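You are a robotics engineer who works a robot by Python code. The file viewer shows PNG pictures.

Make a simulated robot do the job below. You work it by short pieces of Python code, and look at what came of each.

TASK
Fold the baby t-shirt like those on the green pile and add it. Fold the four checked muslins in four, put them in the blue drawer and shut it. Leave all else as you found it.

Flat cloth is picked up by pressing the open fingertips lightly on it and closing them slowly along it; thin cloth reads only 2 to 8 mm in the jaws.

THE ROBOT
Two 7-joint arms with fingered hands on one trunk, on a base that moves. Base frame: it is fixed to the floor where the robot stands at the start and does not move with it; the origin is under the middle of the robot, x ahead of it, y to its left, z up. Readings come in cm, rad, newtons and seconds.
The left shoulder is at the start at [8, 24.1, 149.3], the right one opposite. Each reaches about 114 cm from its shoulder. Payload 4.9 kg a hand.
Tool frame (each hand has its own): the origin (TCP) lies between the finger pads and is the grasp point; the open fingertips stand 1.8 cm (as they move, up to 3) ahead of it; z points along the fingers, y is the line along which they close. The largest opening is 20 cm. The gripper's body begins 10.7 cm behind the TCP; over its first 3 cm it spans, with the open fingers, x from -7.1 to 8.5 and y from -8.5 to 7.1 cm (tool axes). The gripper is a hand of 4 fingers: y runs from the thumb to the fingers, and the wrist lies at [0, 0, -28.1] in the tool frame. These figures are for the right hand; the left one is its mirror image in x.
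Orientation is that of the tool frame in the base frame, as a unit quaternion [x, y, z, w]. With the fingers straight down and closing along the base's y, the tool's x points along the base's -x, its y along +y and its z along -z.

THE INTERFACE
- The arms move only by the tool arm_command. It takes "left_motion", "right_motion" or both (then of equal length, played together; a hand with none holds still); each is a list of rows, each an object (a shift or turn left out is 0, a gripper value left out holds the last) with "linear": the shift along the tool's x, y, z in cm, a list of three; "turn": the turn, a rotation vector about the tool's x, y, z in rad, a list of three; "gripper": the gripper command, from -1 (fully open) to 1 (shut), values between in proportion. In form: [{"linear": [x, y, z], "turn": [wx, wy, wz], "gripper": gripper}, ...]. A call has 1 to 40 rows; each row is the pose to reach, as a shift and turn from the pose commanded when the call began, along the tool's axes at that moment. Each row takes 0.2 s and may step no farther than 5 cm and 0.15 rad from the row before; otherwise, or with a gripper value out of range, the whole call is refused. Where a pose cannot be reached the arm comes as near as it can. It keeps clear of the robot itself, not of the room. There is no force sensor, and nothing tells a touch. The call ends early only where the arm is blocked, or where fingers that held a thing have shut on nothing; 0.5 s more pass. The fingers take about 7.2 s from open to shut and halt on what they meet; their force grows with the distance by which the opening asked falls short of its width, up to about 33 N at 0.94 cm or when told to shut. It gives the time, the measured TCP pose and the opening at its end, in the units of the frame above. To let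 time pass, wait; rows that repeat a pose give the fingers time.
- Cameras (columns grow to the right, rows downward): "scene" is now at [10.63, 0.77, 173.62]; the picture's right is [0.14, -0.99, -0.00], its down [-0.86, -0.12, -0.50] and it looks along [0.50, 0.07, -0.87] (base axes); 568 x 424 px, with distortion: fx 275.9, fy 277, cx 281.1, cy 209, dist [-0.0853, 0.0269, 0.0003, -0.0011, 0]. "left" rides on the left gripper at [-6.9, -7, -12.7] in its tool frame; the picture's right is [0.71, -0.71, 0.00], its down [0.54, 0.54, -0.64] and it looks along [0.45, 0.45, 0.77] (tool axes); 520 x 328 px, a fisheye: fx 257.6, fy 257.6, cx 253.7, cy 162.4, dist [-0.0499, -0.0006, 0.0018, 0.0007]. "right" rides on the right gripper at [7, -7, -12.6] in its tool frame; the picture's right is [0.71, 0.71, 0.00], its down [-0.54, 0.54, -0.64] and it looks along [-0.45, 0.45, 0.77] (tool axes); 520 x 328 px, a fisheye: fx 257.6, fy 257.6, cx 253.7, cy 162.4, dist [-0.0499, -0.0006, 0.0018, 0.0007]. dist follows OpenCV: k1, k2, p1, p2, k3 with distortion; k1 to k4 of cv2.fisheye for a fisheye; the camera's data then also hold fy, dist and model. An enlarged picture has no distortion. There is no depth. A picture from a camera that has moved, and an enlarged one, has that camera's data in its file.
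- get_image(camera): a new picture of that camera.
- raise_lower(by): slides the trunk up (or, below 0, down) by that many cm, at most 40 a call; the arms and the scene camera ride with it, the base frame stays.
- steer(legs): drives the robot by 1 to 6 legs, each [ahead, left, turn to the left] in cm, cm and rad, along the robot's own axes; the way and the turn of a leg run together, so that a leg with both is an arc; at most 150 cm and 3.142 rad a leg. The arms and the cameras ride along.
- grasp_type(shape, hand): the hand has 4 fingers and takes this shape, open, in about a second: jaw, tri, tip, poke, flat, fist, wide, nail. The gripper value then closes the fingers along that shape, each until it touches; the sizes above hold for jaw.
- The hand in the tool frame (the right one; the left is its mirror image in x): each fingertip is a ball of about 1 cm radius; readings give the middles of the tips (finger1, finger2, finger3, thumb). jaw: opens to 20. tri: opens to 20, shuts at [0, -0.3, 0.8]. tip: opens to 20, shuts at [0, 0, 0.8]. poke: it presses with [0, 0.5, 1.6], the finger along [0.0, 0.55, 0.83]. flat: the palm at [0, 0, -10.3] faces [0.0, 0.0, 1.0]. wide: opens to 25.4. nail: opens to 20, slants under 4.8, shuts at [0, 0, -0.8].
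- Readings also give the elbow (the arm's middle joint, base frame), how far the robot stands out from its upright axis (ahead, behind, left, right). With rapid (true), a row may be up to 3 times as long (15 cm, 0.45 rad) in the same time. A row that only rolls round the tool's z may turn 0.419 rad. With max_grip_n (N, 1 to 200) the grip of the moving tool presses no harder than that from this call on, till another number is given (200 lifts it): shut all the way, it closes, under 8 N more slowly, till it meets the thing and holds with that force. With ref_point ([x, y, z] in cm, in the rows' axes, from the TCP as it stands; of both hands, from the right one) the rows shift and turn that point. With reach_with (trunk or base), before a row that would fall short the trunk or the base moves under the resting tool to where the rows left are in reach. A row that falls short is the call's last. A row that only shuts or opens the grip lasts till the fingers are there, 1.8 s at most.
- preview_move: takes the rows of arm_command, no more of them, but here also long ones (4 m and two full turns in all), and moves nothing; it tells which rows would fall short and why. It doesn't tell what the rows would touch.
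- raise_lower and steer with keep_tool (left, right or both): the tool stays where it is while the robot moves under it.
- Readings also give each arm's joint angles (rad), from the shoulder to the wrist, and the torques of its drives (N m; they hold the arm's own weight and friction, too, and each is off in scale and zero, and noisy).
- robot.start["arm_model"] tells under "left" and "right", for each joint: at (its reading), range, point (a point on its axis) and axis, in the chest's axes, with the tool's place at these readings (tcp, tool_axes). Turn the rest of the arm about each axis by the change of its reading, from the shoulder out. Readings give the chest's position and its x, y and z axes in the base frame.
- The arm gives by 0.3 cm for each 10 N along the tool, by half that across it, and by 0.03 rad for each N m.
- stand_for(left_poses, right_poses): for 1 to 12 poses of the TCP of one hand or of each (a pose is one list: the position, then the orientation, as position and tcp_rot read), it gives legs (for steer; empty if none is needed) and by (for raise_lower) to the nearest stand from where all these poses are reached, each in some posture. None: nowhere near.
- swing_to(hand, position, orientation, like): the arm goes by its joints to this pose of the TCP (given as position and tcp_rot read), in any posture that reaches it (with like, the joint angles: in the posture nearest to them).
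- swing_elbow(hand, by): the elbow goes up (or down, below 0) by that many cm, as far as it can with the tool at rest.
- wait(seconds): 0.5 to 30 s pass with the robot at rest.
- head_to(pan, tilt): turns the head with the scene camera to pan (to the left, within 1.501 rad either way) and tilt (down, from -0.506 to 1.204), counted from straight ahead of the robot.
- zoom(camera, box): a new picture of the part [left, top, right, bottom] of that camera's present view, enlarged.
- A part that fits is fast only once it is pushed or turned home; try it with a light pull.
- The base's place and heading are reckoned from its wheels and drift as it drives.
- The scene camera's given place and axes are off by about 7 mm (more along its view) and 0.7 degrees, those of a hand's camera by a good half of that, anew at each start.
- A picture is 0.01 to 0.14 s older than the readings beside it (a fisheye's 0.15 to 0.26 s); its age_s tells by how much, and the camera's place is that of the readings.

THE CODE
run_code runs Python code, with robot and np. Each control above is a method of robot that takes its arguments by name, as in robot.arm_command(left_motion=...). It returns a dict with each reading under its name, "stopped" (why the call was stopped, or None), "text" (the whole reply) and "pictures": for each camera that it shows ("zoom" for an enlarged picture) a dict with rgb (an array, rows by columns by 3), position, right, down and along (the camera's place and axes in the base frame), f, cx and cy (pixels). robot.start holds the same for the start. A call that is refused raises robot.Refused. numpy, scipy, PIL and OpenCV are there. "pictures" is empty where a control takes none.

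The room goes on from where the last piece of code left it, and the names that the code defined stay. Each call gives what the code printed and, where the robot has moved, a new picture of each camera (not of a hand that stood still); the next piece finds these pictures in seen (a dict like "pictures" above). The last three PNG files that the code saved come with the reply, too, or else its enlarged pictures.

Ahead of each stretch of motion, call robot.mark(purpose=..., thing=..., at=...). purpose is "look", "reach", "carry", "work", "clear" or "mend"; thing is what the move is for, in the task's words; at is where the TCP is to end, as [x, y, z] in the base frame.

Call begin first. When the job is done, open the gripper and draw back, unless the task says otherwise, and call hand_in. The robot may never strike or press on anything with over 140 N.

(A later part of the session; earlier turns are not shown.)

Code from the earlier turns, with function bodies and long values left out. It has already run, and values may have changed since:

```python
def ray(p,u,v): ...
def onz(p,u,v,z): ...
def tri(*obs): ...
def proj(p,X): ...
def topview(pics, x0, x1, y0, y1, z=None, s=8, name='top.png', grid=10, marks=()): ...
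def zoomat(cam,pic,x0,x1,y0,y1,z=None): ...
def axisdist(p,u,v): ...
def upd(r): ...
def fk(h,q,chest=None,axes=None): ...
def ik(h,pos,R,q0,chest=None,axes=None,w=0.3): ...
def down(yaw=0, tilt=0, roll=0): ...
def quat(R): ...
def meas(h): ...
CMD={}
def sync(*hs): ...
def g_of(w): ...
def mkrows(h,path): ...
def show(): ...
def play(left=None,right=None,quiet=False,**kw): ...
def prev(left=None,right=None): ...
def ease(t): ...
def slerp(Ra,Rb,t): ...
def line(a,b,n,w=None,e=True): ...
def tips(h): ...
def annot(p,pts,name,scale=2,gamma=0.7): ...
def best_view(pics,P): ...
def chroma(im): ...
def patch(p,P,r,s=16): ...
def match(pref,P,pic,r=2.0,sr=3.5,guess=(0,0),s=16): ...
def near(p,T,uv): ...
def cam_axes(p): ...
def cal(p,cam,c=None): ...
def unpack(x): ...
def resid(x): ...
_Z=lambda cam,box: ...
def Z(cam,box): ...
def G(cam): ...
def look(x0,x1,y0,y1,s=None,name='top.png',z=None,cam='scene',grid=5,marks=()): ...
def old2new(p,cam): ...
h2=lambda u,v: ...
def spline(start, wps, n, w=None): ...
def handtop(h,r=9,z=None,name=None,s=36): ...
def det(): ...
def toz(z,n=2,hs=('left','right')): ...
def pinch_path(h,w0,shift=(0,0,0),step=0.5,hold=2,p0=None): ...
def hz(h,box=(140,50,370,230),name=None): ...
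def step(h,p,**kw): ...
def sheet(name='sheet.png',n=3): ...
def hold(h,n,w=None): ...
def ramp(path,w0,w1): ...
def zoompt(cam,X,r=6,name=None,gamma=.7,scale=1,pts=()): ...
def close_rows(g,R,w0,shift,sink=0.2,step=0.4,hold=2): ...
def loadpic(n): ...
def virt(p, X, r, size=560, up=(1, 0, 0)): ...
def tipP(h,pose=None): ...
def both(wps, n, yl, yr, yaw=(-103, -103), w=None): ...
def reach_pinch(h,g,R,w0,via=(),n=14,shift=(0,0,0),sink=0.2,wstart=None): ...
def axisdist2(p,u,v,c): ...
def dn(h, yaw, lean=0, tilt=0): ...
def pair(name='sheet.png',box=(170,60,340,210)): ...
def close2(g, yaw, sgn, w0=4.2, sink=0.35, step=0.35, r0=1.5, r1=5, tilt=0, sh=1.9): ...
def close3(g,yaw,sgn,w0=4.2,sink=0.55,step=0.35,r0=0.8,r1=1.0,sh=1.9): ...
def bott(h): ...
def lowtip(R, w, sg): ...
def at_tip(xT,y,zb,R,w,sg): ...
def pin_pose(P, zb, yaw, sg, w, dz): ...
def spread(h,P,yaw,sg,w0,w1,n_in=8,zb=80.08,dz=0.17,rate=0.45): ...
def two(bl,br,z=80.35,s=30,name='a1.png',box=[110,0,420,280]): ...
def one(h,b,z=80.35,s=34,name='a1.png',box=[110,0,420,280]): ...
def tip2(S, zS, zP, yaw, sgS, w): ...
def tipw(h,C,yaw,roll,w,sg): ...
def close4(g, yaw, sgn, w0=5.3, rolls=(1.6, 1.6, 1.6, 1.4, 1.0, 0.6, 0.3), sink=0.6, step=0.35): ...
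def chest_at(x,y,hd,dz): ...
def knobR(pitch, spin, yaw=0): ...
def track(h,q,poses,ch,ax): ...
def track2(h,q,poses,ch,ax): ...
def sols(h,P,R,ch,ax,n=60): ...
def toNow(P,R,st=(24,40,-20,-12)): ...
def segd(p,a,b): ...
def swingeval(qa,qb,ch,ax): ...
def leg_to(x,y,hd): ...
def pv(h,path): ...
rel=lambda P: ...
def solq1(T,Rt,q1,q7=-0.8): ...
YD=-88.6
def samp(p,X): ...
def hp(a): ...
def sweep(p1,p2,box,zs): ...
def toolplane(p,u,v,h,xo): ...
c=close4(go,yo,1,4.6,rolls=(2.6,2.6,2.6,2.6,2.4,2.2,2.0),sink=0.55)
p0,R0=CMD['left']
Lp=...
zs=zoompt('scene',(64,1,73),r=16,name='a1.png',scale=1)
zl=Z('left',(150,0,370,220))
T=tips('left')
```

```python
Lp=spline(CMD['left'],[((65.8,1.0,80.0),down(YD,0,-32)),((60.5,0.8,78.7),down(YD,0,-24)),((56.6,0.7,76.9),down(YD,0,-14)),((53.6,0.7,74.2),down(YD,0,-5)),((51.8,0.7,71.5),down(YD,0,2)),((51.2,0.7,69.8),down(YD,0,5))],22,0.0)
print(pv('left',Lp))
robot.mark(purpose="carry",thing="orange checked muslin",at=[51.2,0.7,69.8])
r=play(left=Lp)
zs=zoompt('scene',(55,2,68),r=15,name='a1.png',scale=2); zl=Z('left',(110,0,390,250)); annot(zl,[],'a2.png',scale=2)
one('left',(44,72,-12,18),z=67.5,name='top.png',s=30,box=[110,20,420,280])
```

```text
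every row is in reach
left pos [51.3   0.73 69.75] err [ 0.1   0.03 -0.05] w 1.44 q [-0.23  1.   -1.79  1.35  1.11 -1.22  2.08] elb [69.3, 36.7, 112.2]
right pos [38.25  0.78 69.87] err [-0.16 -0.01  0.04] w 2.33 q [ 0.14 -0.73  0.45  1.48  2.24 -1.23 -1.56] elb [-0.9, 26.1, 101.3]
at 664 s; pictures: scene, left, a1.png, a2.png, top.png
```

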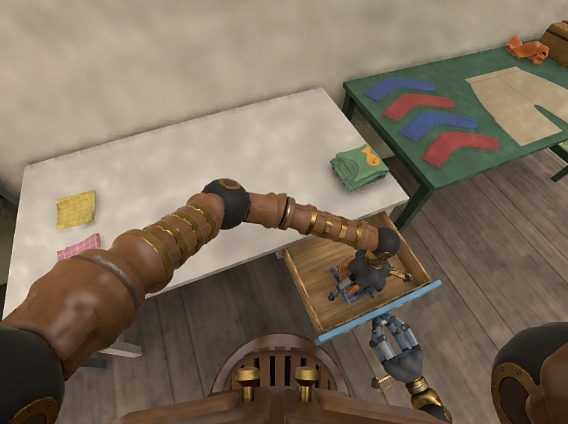

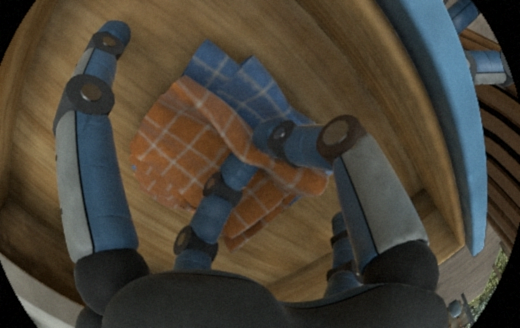

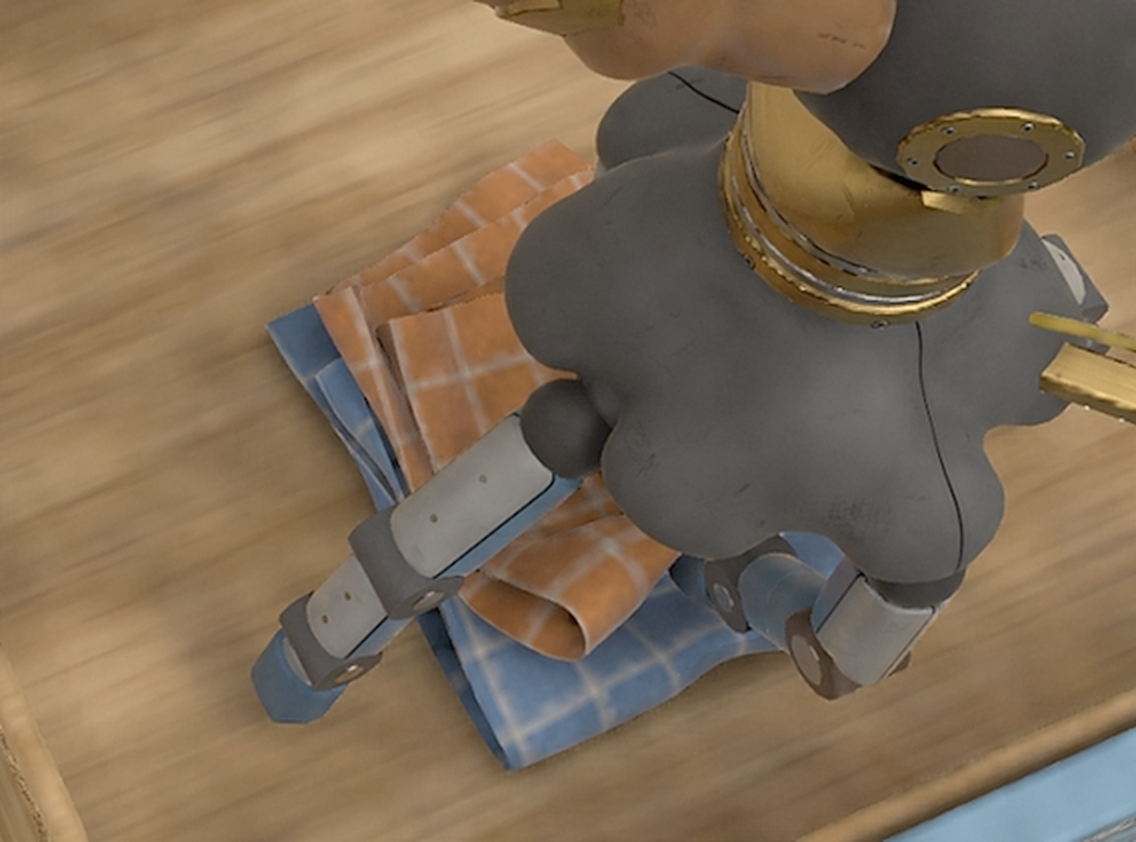

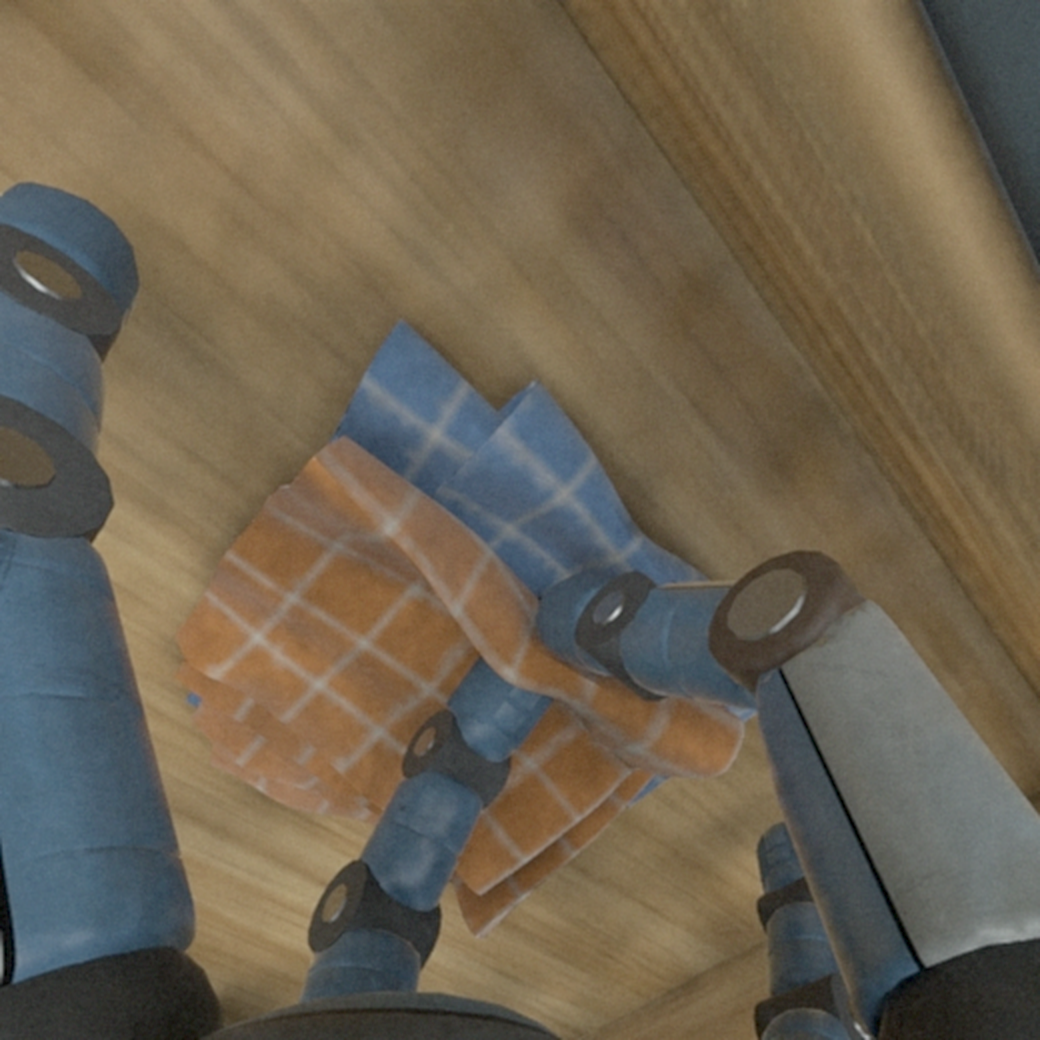

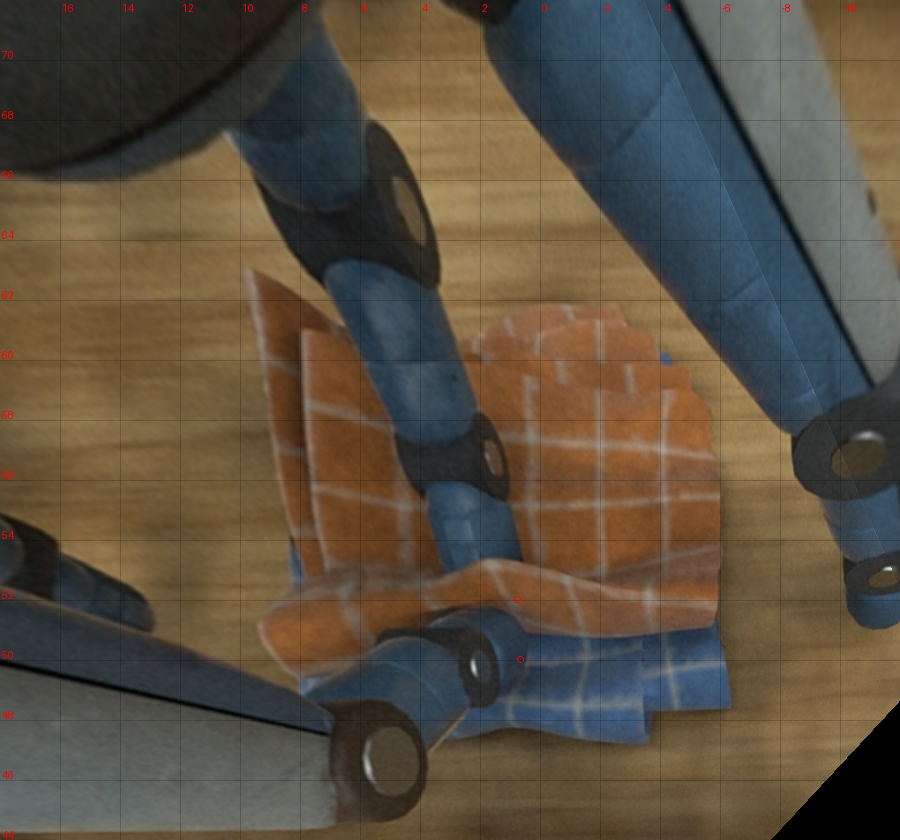

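```python
e=np.array([51.2,0.7,69.8])
Lp=[(e+[-0.2,0,-0.1],down(YD,0,7),1.3),(e+[-0.4,0,-0.0],down(YD,0,10),1.9),(e+[-0.7,0,0.15],down(YD,0,13),2.5),(e+[-1.0,0,0.3],down(YD,0,16),3.0),(e+[-1.2,0,0.4],down(YD,0,18),3.4)]
robot.mark(purpose="clear",thing="orange checked muslin",at=[50,0.7,70.2])
r=play(left=Lp); bott('left'); print(tips('left').round(1))
zs=zoompt('scene',(53,2,68),r=13,name='a1.png',scale=2); zl=Z('left',(110,0,390,250)); annot(zl,[],'a2.png',scale=2)
```

```text
left pos [50.05  0.69 70.19] err [ 0.05 -0.01 -0.01] w 3.44 q [-0.17  0.95 -1.72  1.29  1.3  -1.18  1.86] elb [69.5, 38.8, 110.6]
right pos [38.25  0.77 69.88] err [-0.16 -0.02  0.05] w 2.33 q [ 0.14 -0.73  0.45  1.48  2.24 -1.23 -1.56] elb [-1.0, 26.2, 101.3]
left z 70.19 w 3.44 bottoms [70.52 67.63 70.44 69.23]
[[ 50.8 -13.9  71.5]
 [ 52.4   0.8  68.6]
 [ 50.1  15.3  71.4]
 [ 47.2   0.7  70.2]]
at 665 s; pictures: scene, left, a1.png, a2.png
```

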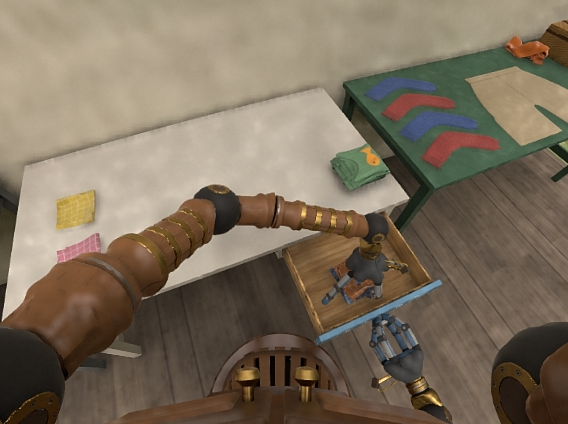

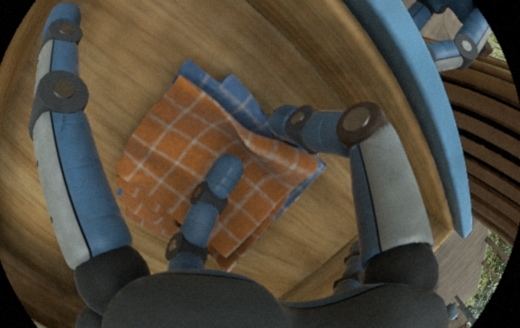

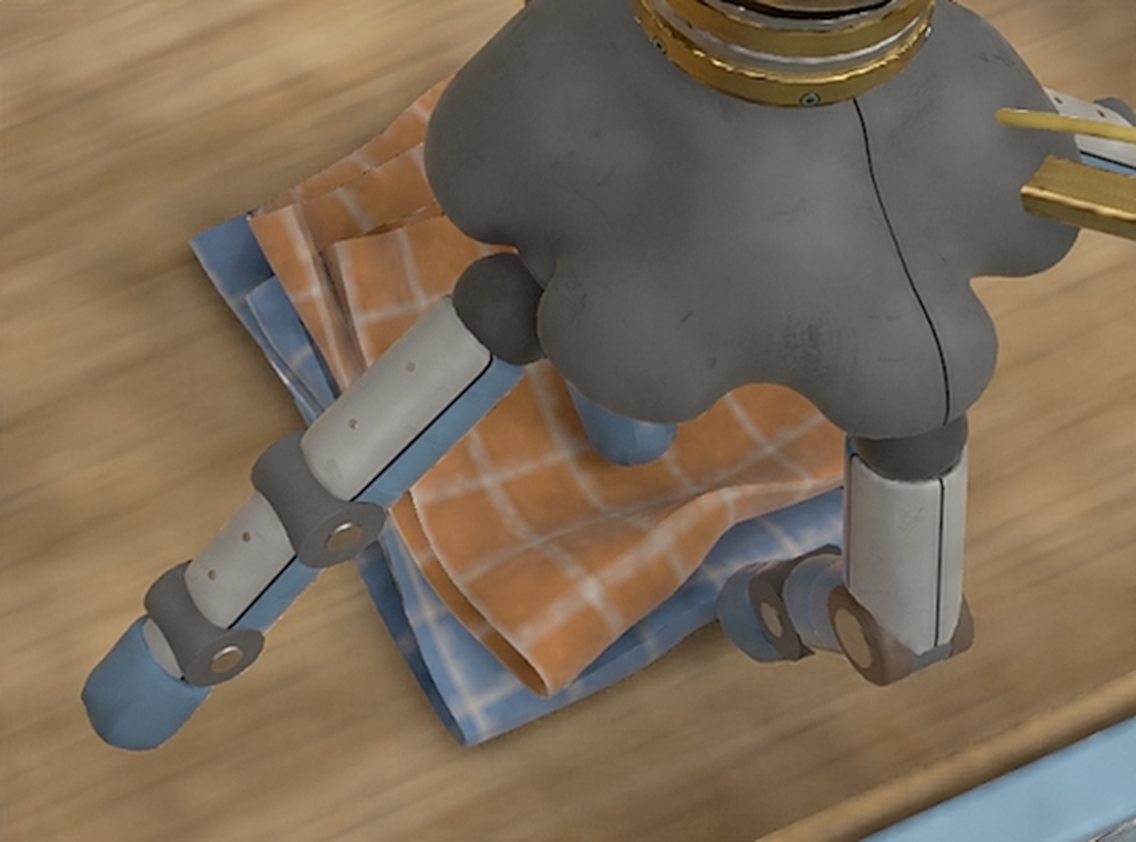

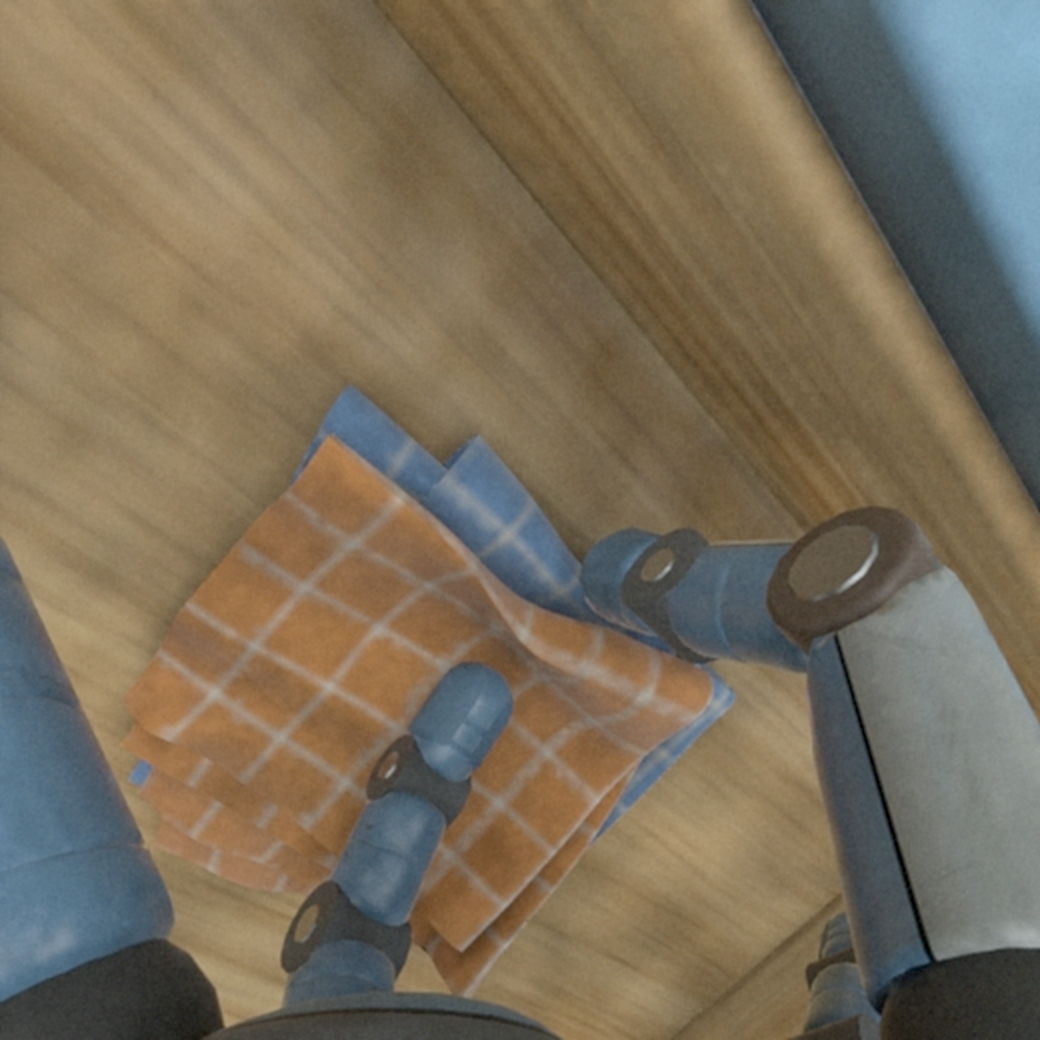

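```python
look(72,125,68,104,z=80.3,name='top.png')
for nm,g in (('pink',(88.5,80.8)),('yellow',(108.3,82.4))):
  for yw in (3,-177):
    P=[(np.array([52,2,84.]),down(YD),4.6),(np.array([66,40,92.]),down((YD+yw)/2),4.6),(np.array([g[0],g[1],86.]),down(yw),4.6),(np.array([g[0],g[1],81.2]),down(yw,0,-2.6*(1 if yw>-90 else -1)),4.6),(np.array([g[0]-2,g[1]+3,96.]),down(yw),4.6),(np.array([70,40,98.]),down((YD+yw)/2),4.6),(np.array([66,1,83.]),down(YD,0,-28),4.6)]
    print(nm,yw,pv('left',P))
```

```text
scale 16
pink 3 every row is in reach
pink -177 every row is in reach
yellow 3 every row is in reach
yellow -177 every row is in reach
at 665 s; pictures: scene, top.png
```

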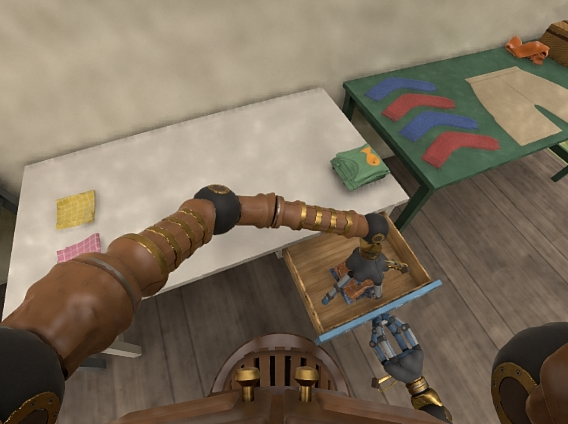

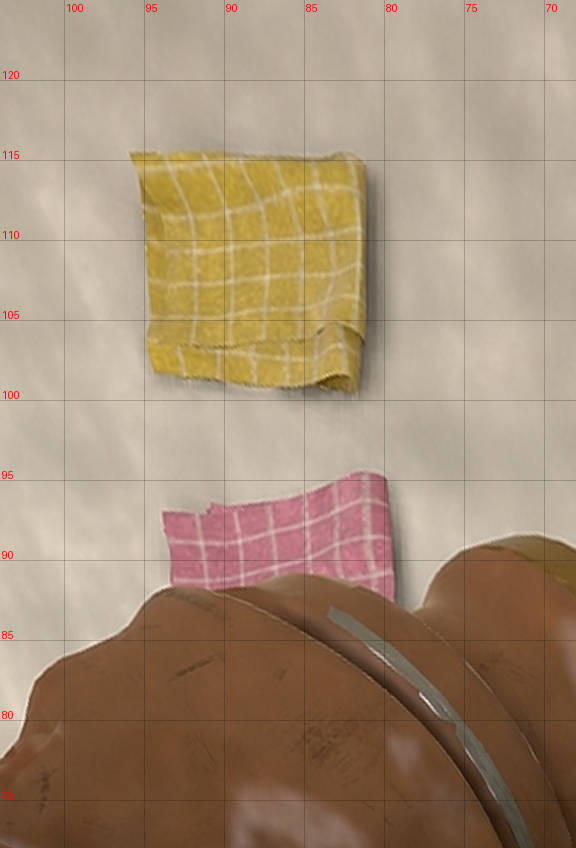

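```python
yy=0; gy=np.array([108.8,83.2,81.72])
Lp=spline(CMD['left'],[((51.5,0.9,73.5),down(YD,0,10)),((55,3,82),down(YD+2,0,0)),((70,28,91),down(-60)),((97,70,91),down(-12)),((gy[0],gy[1],85),down(yy,0,-2.6))],38,4.6)
Lp=[(p,R,3.4 if i<5 else 4.6) for i,(p,R,w) in enumerate(Lp)]
print(pv('left',Lp), max(np.linalg.norm(Lp[i+1][0]-Lp[i][0]) for i in range(len(Lp)-1)))
robot.mark(purpose="reach",thing="yellow checked muslin",at=[float(v) for v in gy])
r=play(left=Lp)
one('left',(96,120,74,100),z=80.35,name='a1.png',s=36)
look(42,68,-14,16,z=67.5,name='top.png')
```

```text
every row is in reach 4.139715484352781
left pos [108.79  83.28  84.97] err [-0.01  0.08 -0.03] w 4.62 q [ 1.25  1.34 -1.8   1.21  1.39 -1.29  1.94] elb [70.3, 91.7, 125.8]
right pos [38.26  0.78 69.88] err [-0.15 -0.01  0.05] w 2.33 q [ 0.14 -0.73  0.45  1.48  2.24 -1.23 -1.56] elb [-0.9, 26.1, 101.2]
scale 34
at 674 s; pictures: scene, left, a1.png, top.png
```

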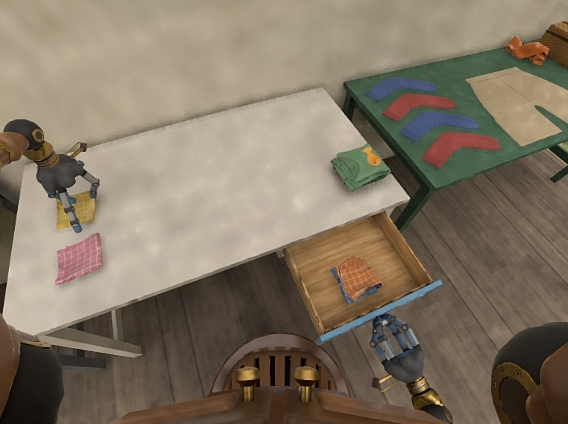

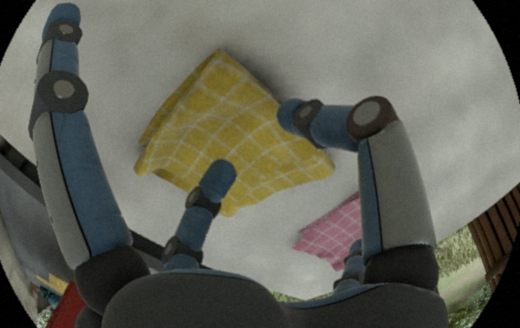

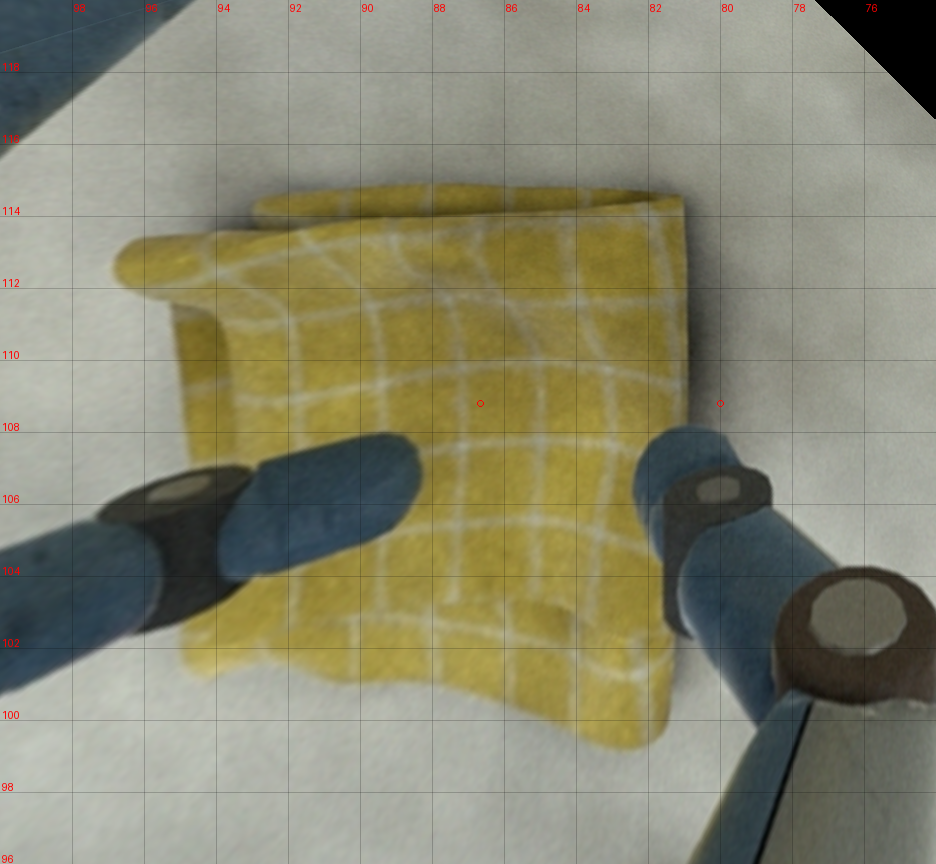

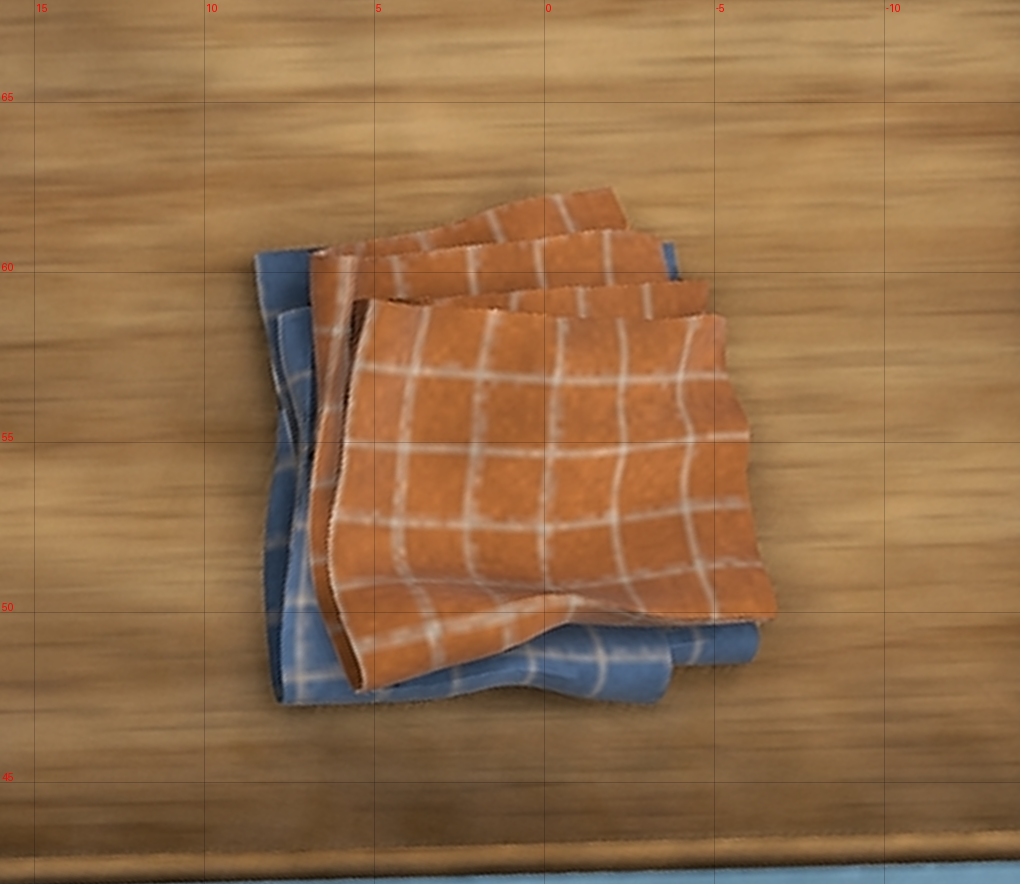

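```python
w0=4.1; gy=np.array([108.8,80.95-1.25+(w0+1.9)/2,81.72]); yy=-1; print(gy)
c=close4(gy,yy,1,w0,rolls=(2.7,2.7,2.6,2.6,2.4,2.2,2.0),sink=0.55)
ims=[]
step('left',line(CMD['left'],(gy,down(yy,0,-2.8)),5,w0),max_grip_n=11); bott('left')
step('left',c[:2]); bott('left'); sheet(n=2)
zs=zoompt('scene',(108.8,82,81),r=9,name='a1.png',scale=2)
```

```text
[108.8   82.7   81.72]
z 81.99 w 4.14 [0.   3.02 0.76] [-0.05 -2.91  0.69] [-14.39  -0.02  -1.18]
left z 81.99 w 4.14 bottoms [82.16 80.38 82.35 80.16]
z 81.48 w 3.59 [-0.08  1.34  0.16] [ 0.03 -1.77  0.2 ] [-13.25   0.    -0.18]
left z 81.48 w 3.59 bottoms [80.66 80.38 80.81 80.2 ]
at 676 s; pictures: scene, left, sheet.png, a1.png
```

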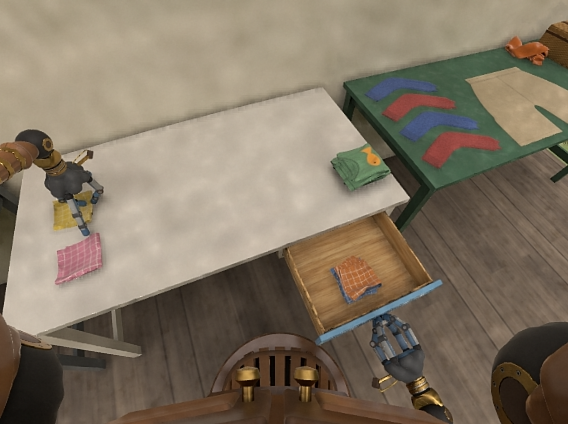

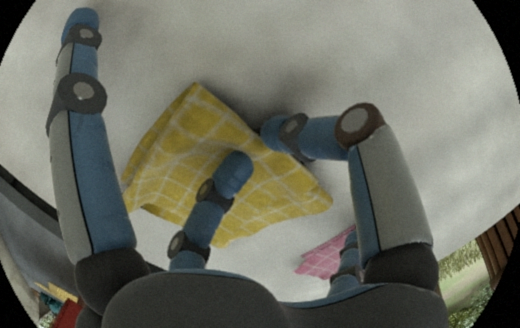

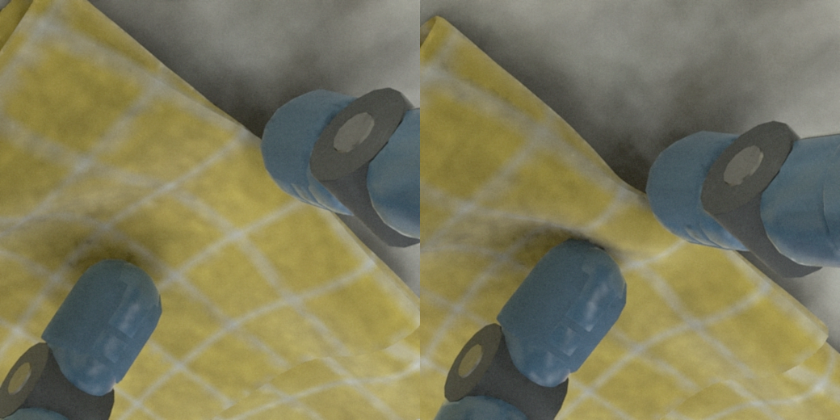

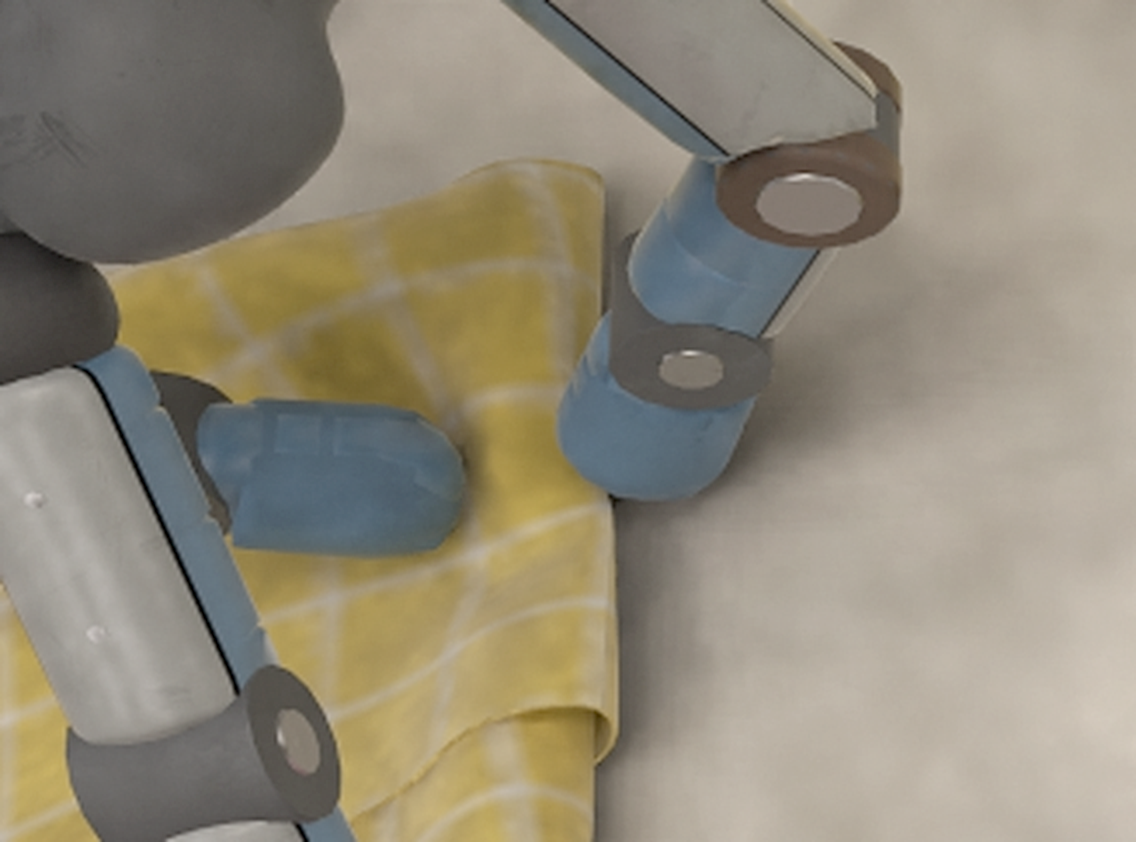

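```python
robot.mark(purpose="mend",thing="yellow checked muslin",at=[108.8,83.7,81.7])
p0,R0=CMD['left']; w0=4.6; gy=np.array([108.8,83.65,81.66]); Rg=down(yy,0,-2.4)
op=[(p0+[0,0,0.9],R0,3.4),(p0+[0,0.1,1.6],Rg,4.0),(np.r_[gy[:2],82.9],Rg,4.6),(np.r_[gy[:2],82.7],Rg,4.6)]
ims=[]
step('left',op); bott('left'); print(tips('left')[[1,3]].round(2))
one('left',(100,118,76,96),z=80.35,name='a1.png',s=40)
```

```text
z 82.68 w 4.4 [0.01 3.2  0.78] [-0.01 -3.16  0.77] [-14.57   0.    -1.28]
left z 82.68 w 4.4 bottoms [82.92 81.05 82.98 80.77]
[[108.78  86.92  82.05]
 [108.71  80.57  81.77]]
at 678 s; pictures: scene, left, a1.png
```

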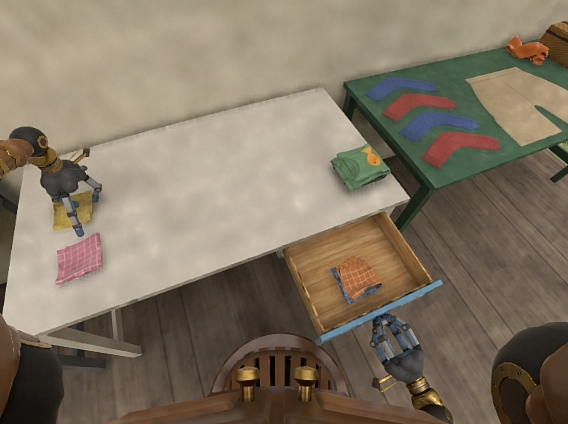

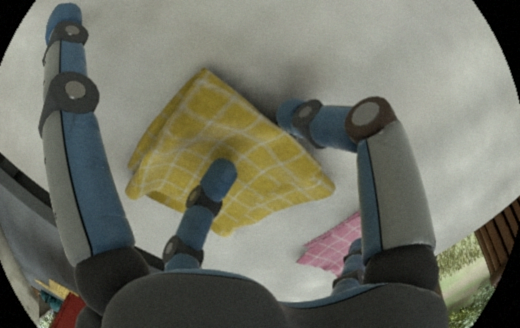

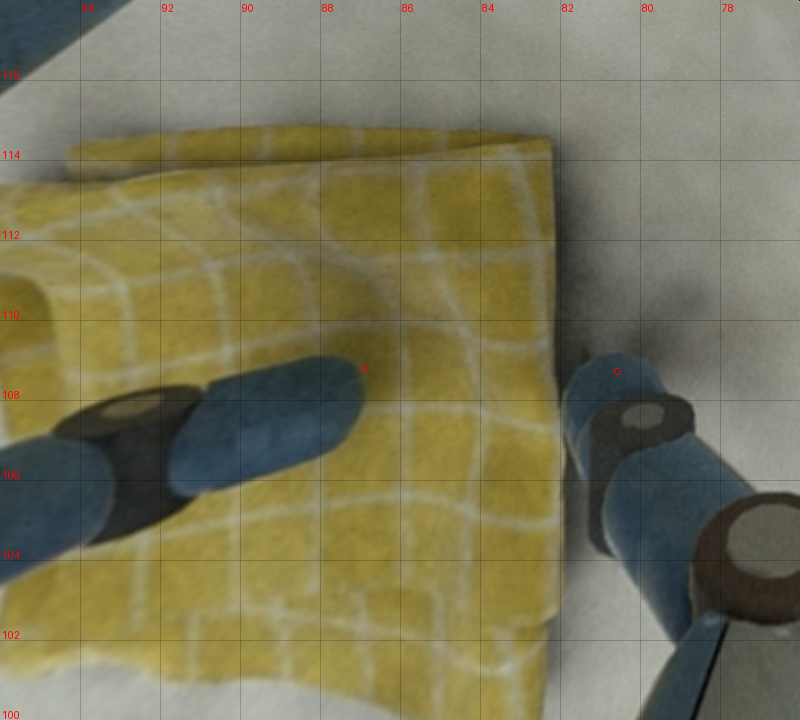

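```python
gy=np.array([108.8,84.05,81.62]); Rg=down(yy,0,-2.1)
def close5(g,yaw,w0=4.6,ro=(2.0,2.0,2.0,2.2,2.2,2.0)):
    d=down(yaw)[:,1]; sh=[0.45,0.9,1.2,1.4,1.6,1.75,1.9,2.0,2.05]; sk=[0.35,0.55]; out=[]
    for k in range(9):
        out.append((g+d*sh[k]-[0,0,sk[min(k,1)]],down(yaw,0,-ro[min(k,len(ro)-1)]),w0-0.35*(k+1)))
    return out+[(out[-1][0],out[-1][1],0.0)]*2
c=close5(gy,yy)
robot.mark(purpose="reach",thing="yellow checked muslin",at=[108.8,86.1,81.1])
ims=[]
step('left',line(CMD['left'],(gy,Rg),3,4.6),max_grip_n=11); bott('left')
step('left',c[:3]); bott('left'); sheet(n=2)
zs=zoompt('scene',(108.8,84,81),r=9,name='a1.png',scale=2)
```

```text
z 81.99 w 4.62 [0.01 3.2  0.78] [-0.01 -3.28  0.81] [-14.57   0.    -1.28]
left z 81.99 w 4.62 bottoms [82.32 80.3  82.21 80.09]
z 81.43 w 3.89 [-0.02  1.49  0.2 ] [-0.01 -2.04  0.3 ] [-12.8    0.01   0.  ]
left z 81.43 w 3.89 bottoms [80.48 80.27 80.45 80.08]
at 680 s; pictures: scene, left, sheet.png, a1.png
```

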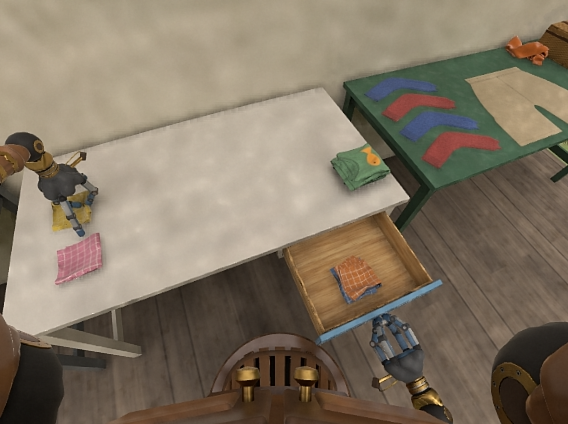

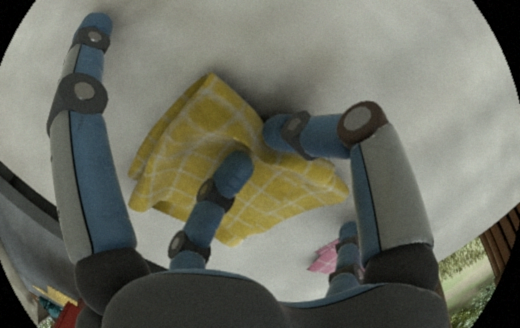

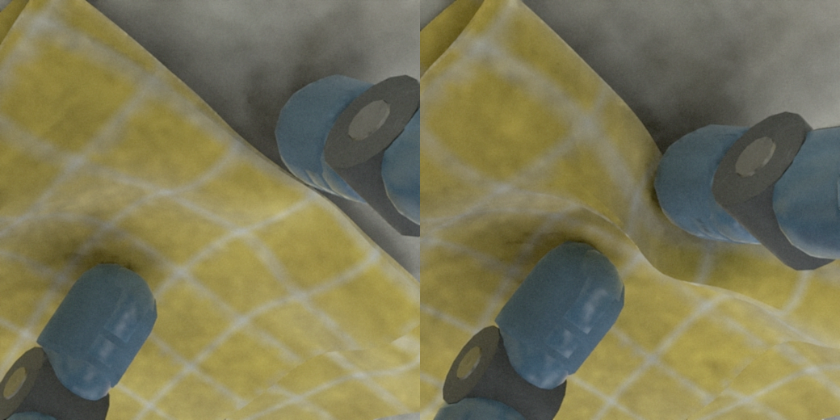

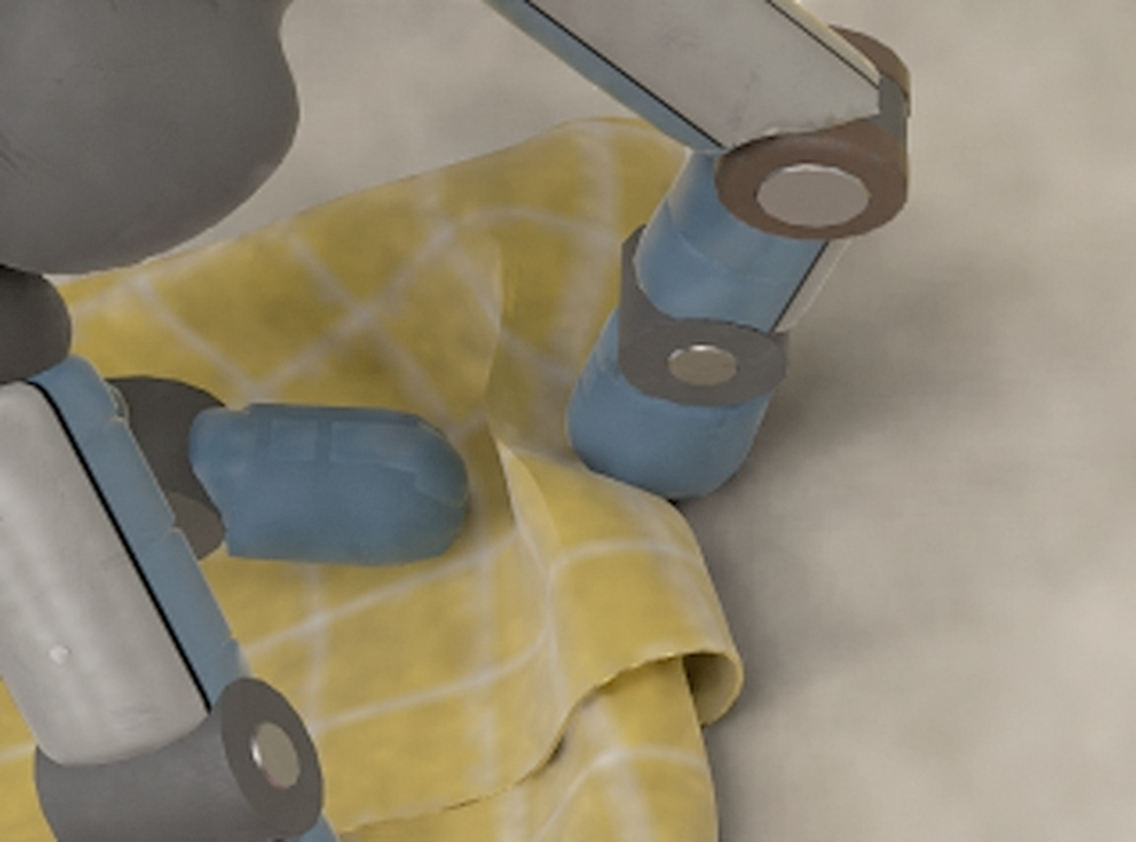

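```python
step('left',c[3:]); bott('left'); sheet(n=3)
zs=zoompt('scene',(107.5,85,81),r=9,name='a1.png',scale=2)
```

```text
z 81.42 w 2.26 [-0.12  0.78  0.16] [ 0.   -1.17  0.25] [-11.89  -0.19   0.47]
left z 81.42 w 2.26 bottoms [79.94 80.29 79.98 80.13]
at 682 s; pictures: scene, left, sheet.png, a1.png
```

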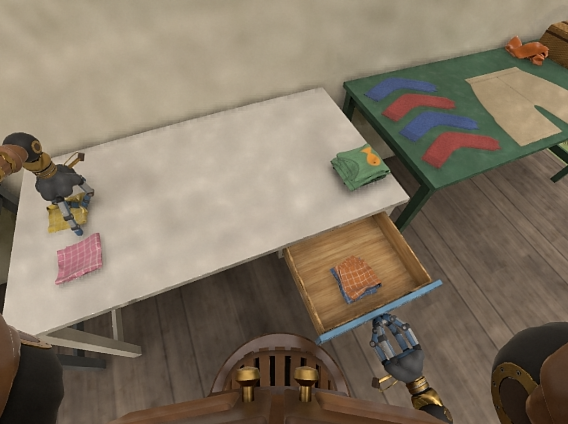

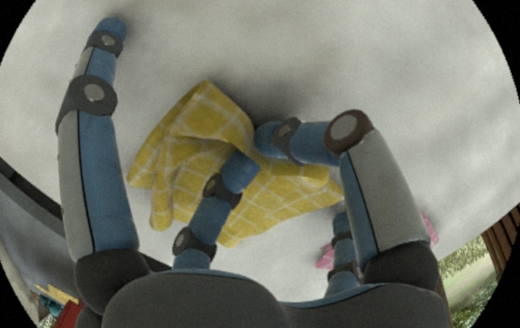

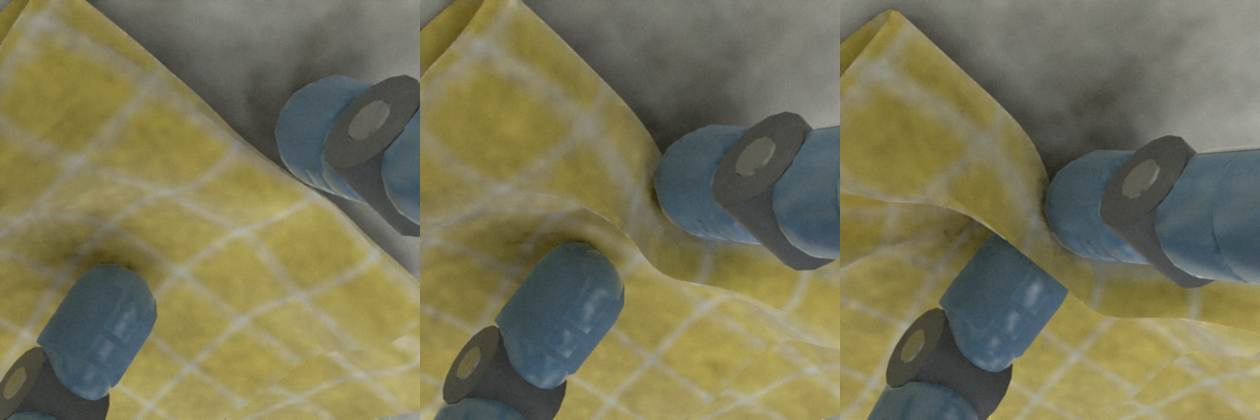

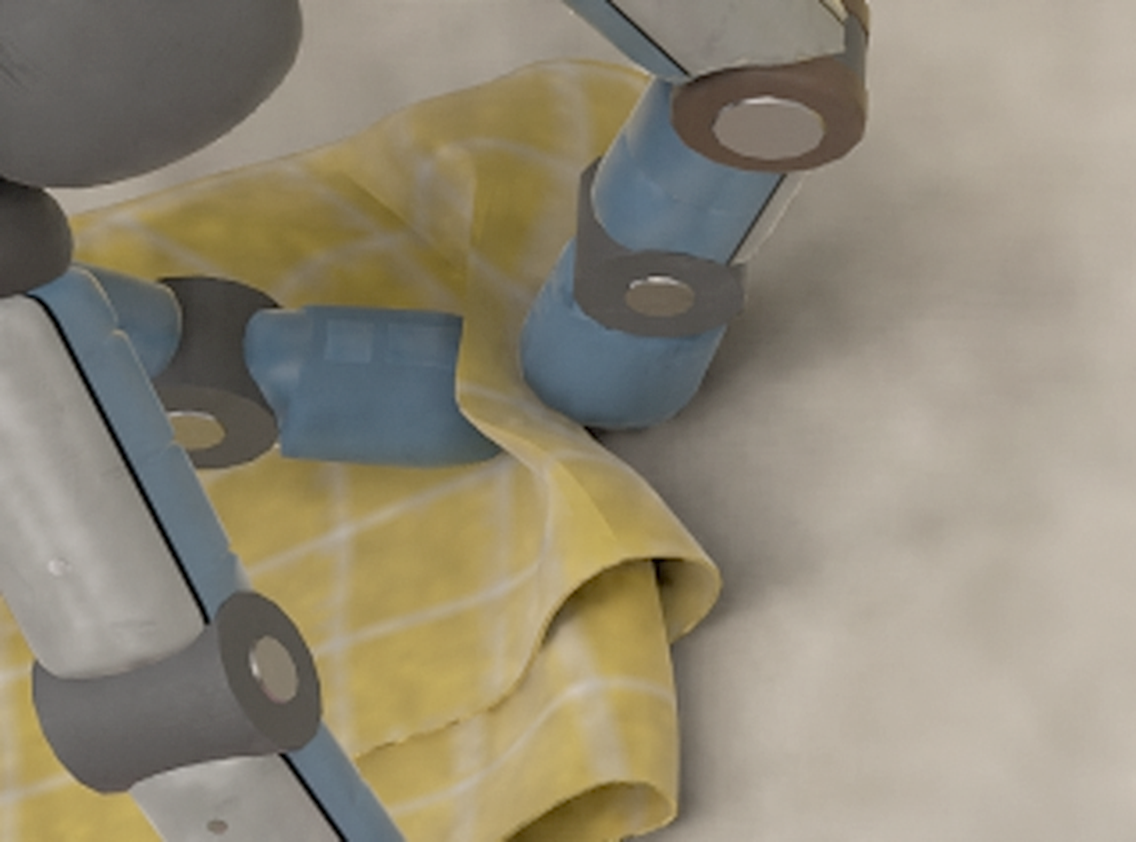

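```python
robot.mark(purpose="carry",thing="yellow checked muslin",at=[108.8,86.5,83.8])
p0,R0=CMD['left']; ims=[]
step('left',[(p0+d,R0,0.0) for d in ([0,0.1,0.8],[0,0.3,1.8],[0,0.6,2.8])]); 
zs=zoompt('scene',(107.5,87,82),r=10,name='a1.png',scale=2); zl=Z('left',(110,40,370,260)); annot(zl,[],'a2.png',scale=2)
```

```text
z 83.93 w 1.66 [0.05 0.81 0.32] [-0.02 -1.12  0.43] [-11.5    0.02   0.55]
at 683 s; pictures: scene, left, a1.png, a2.png
```

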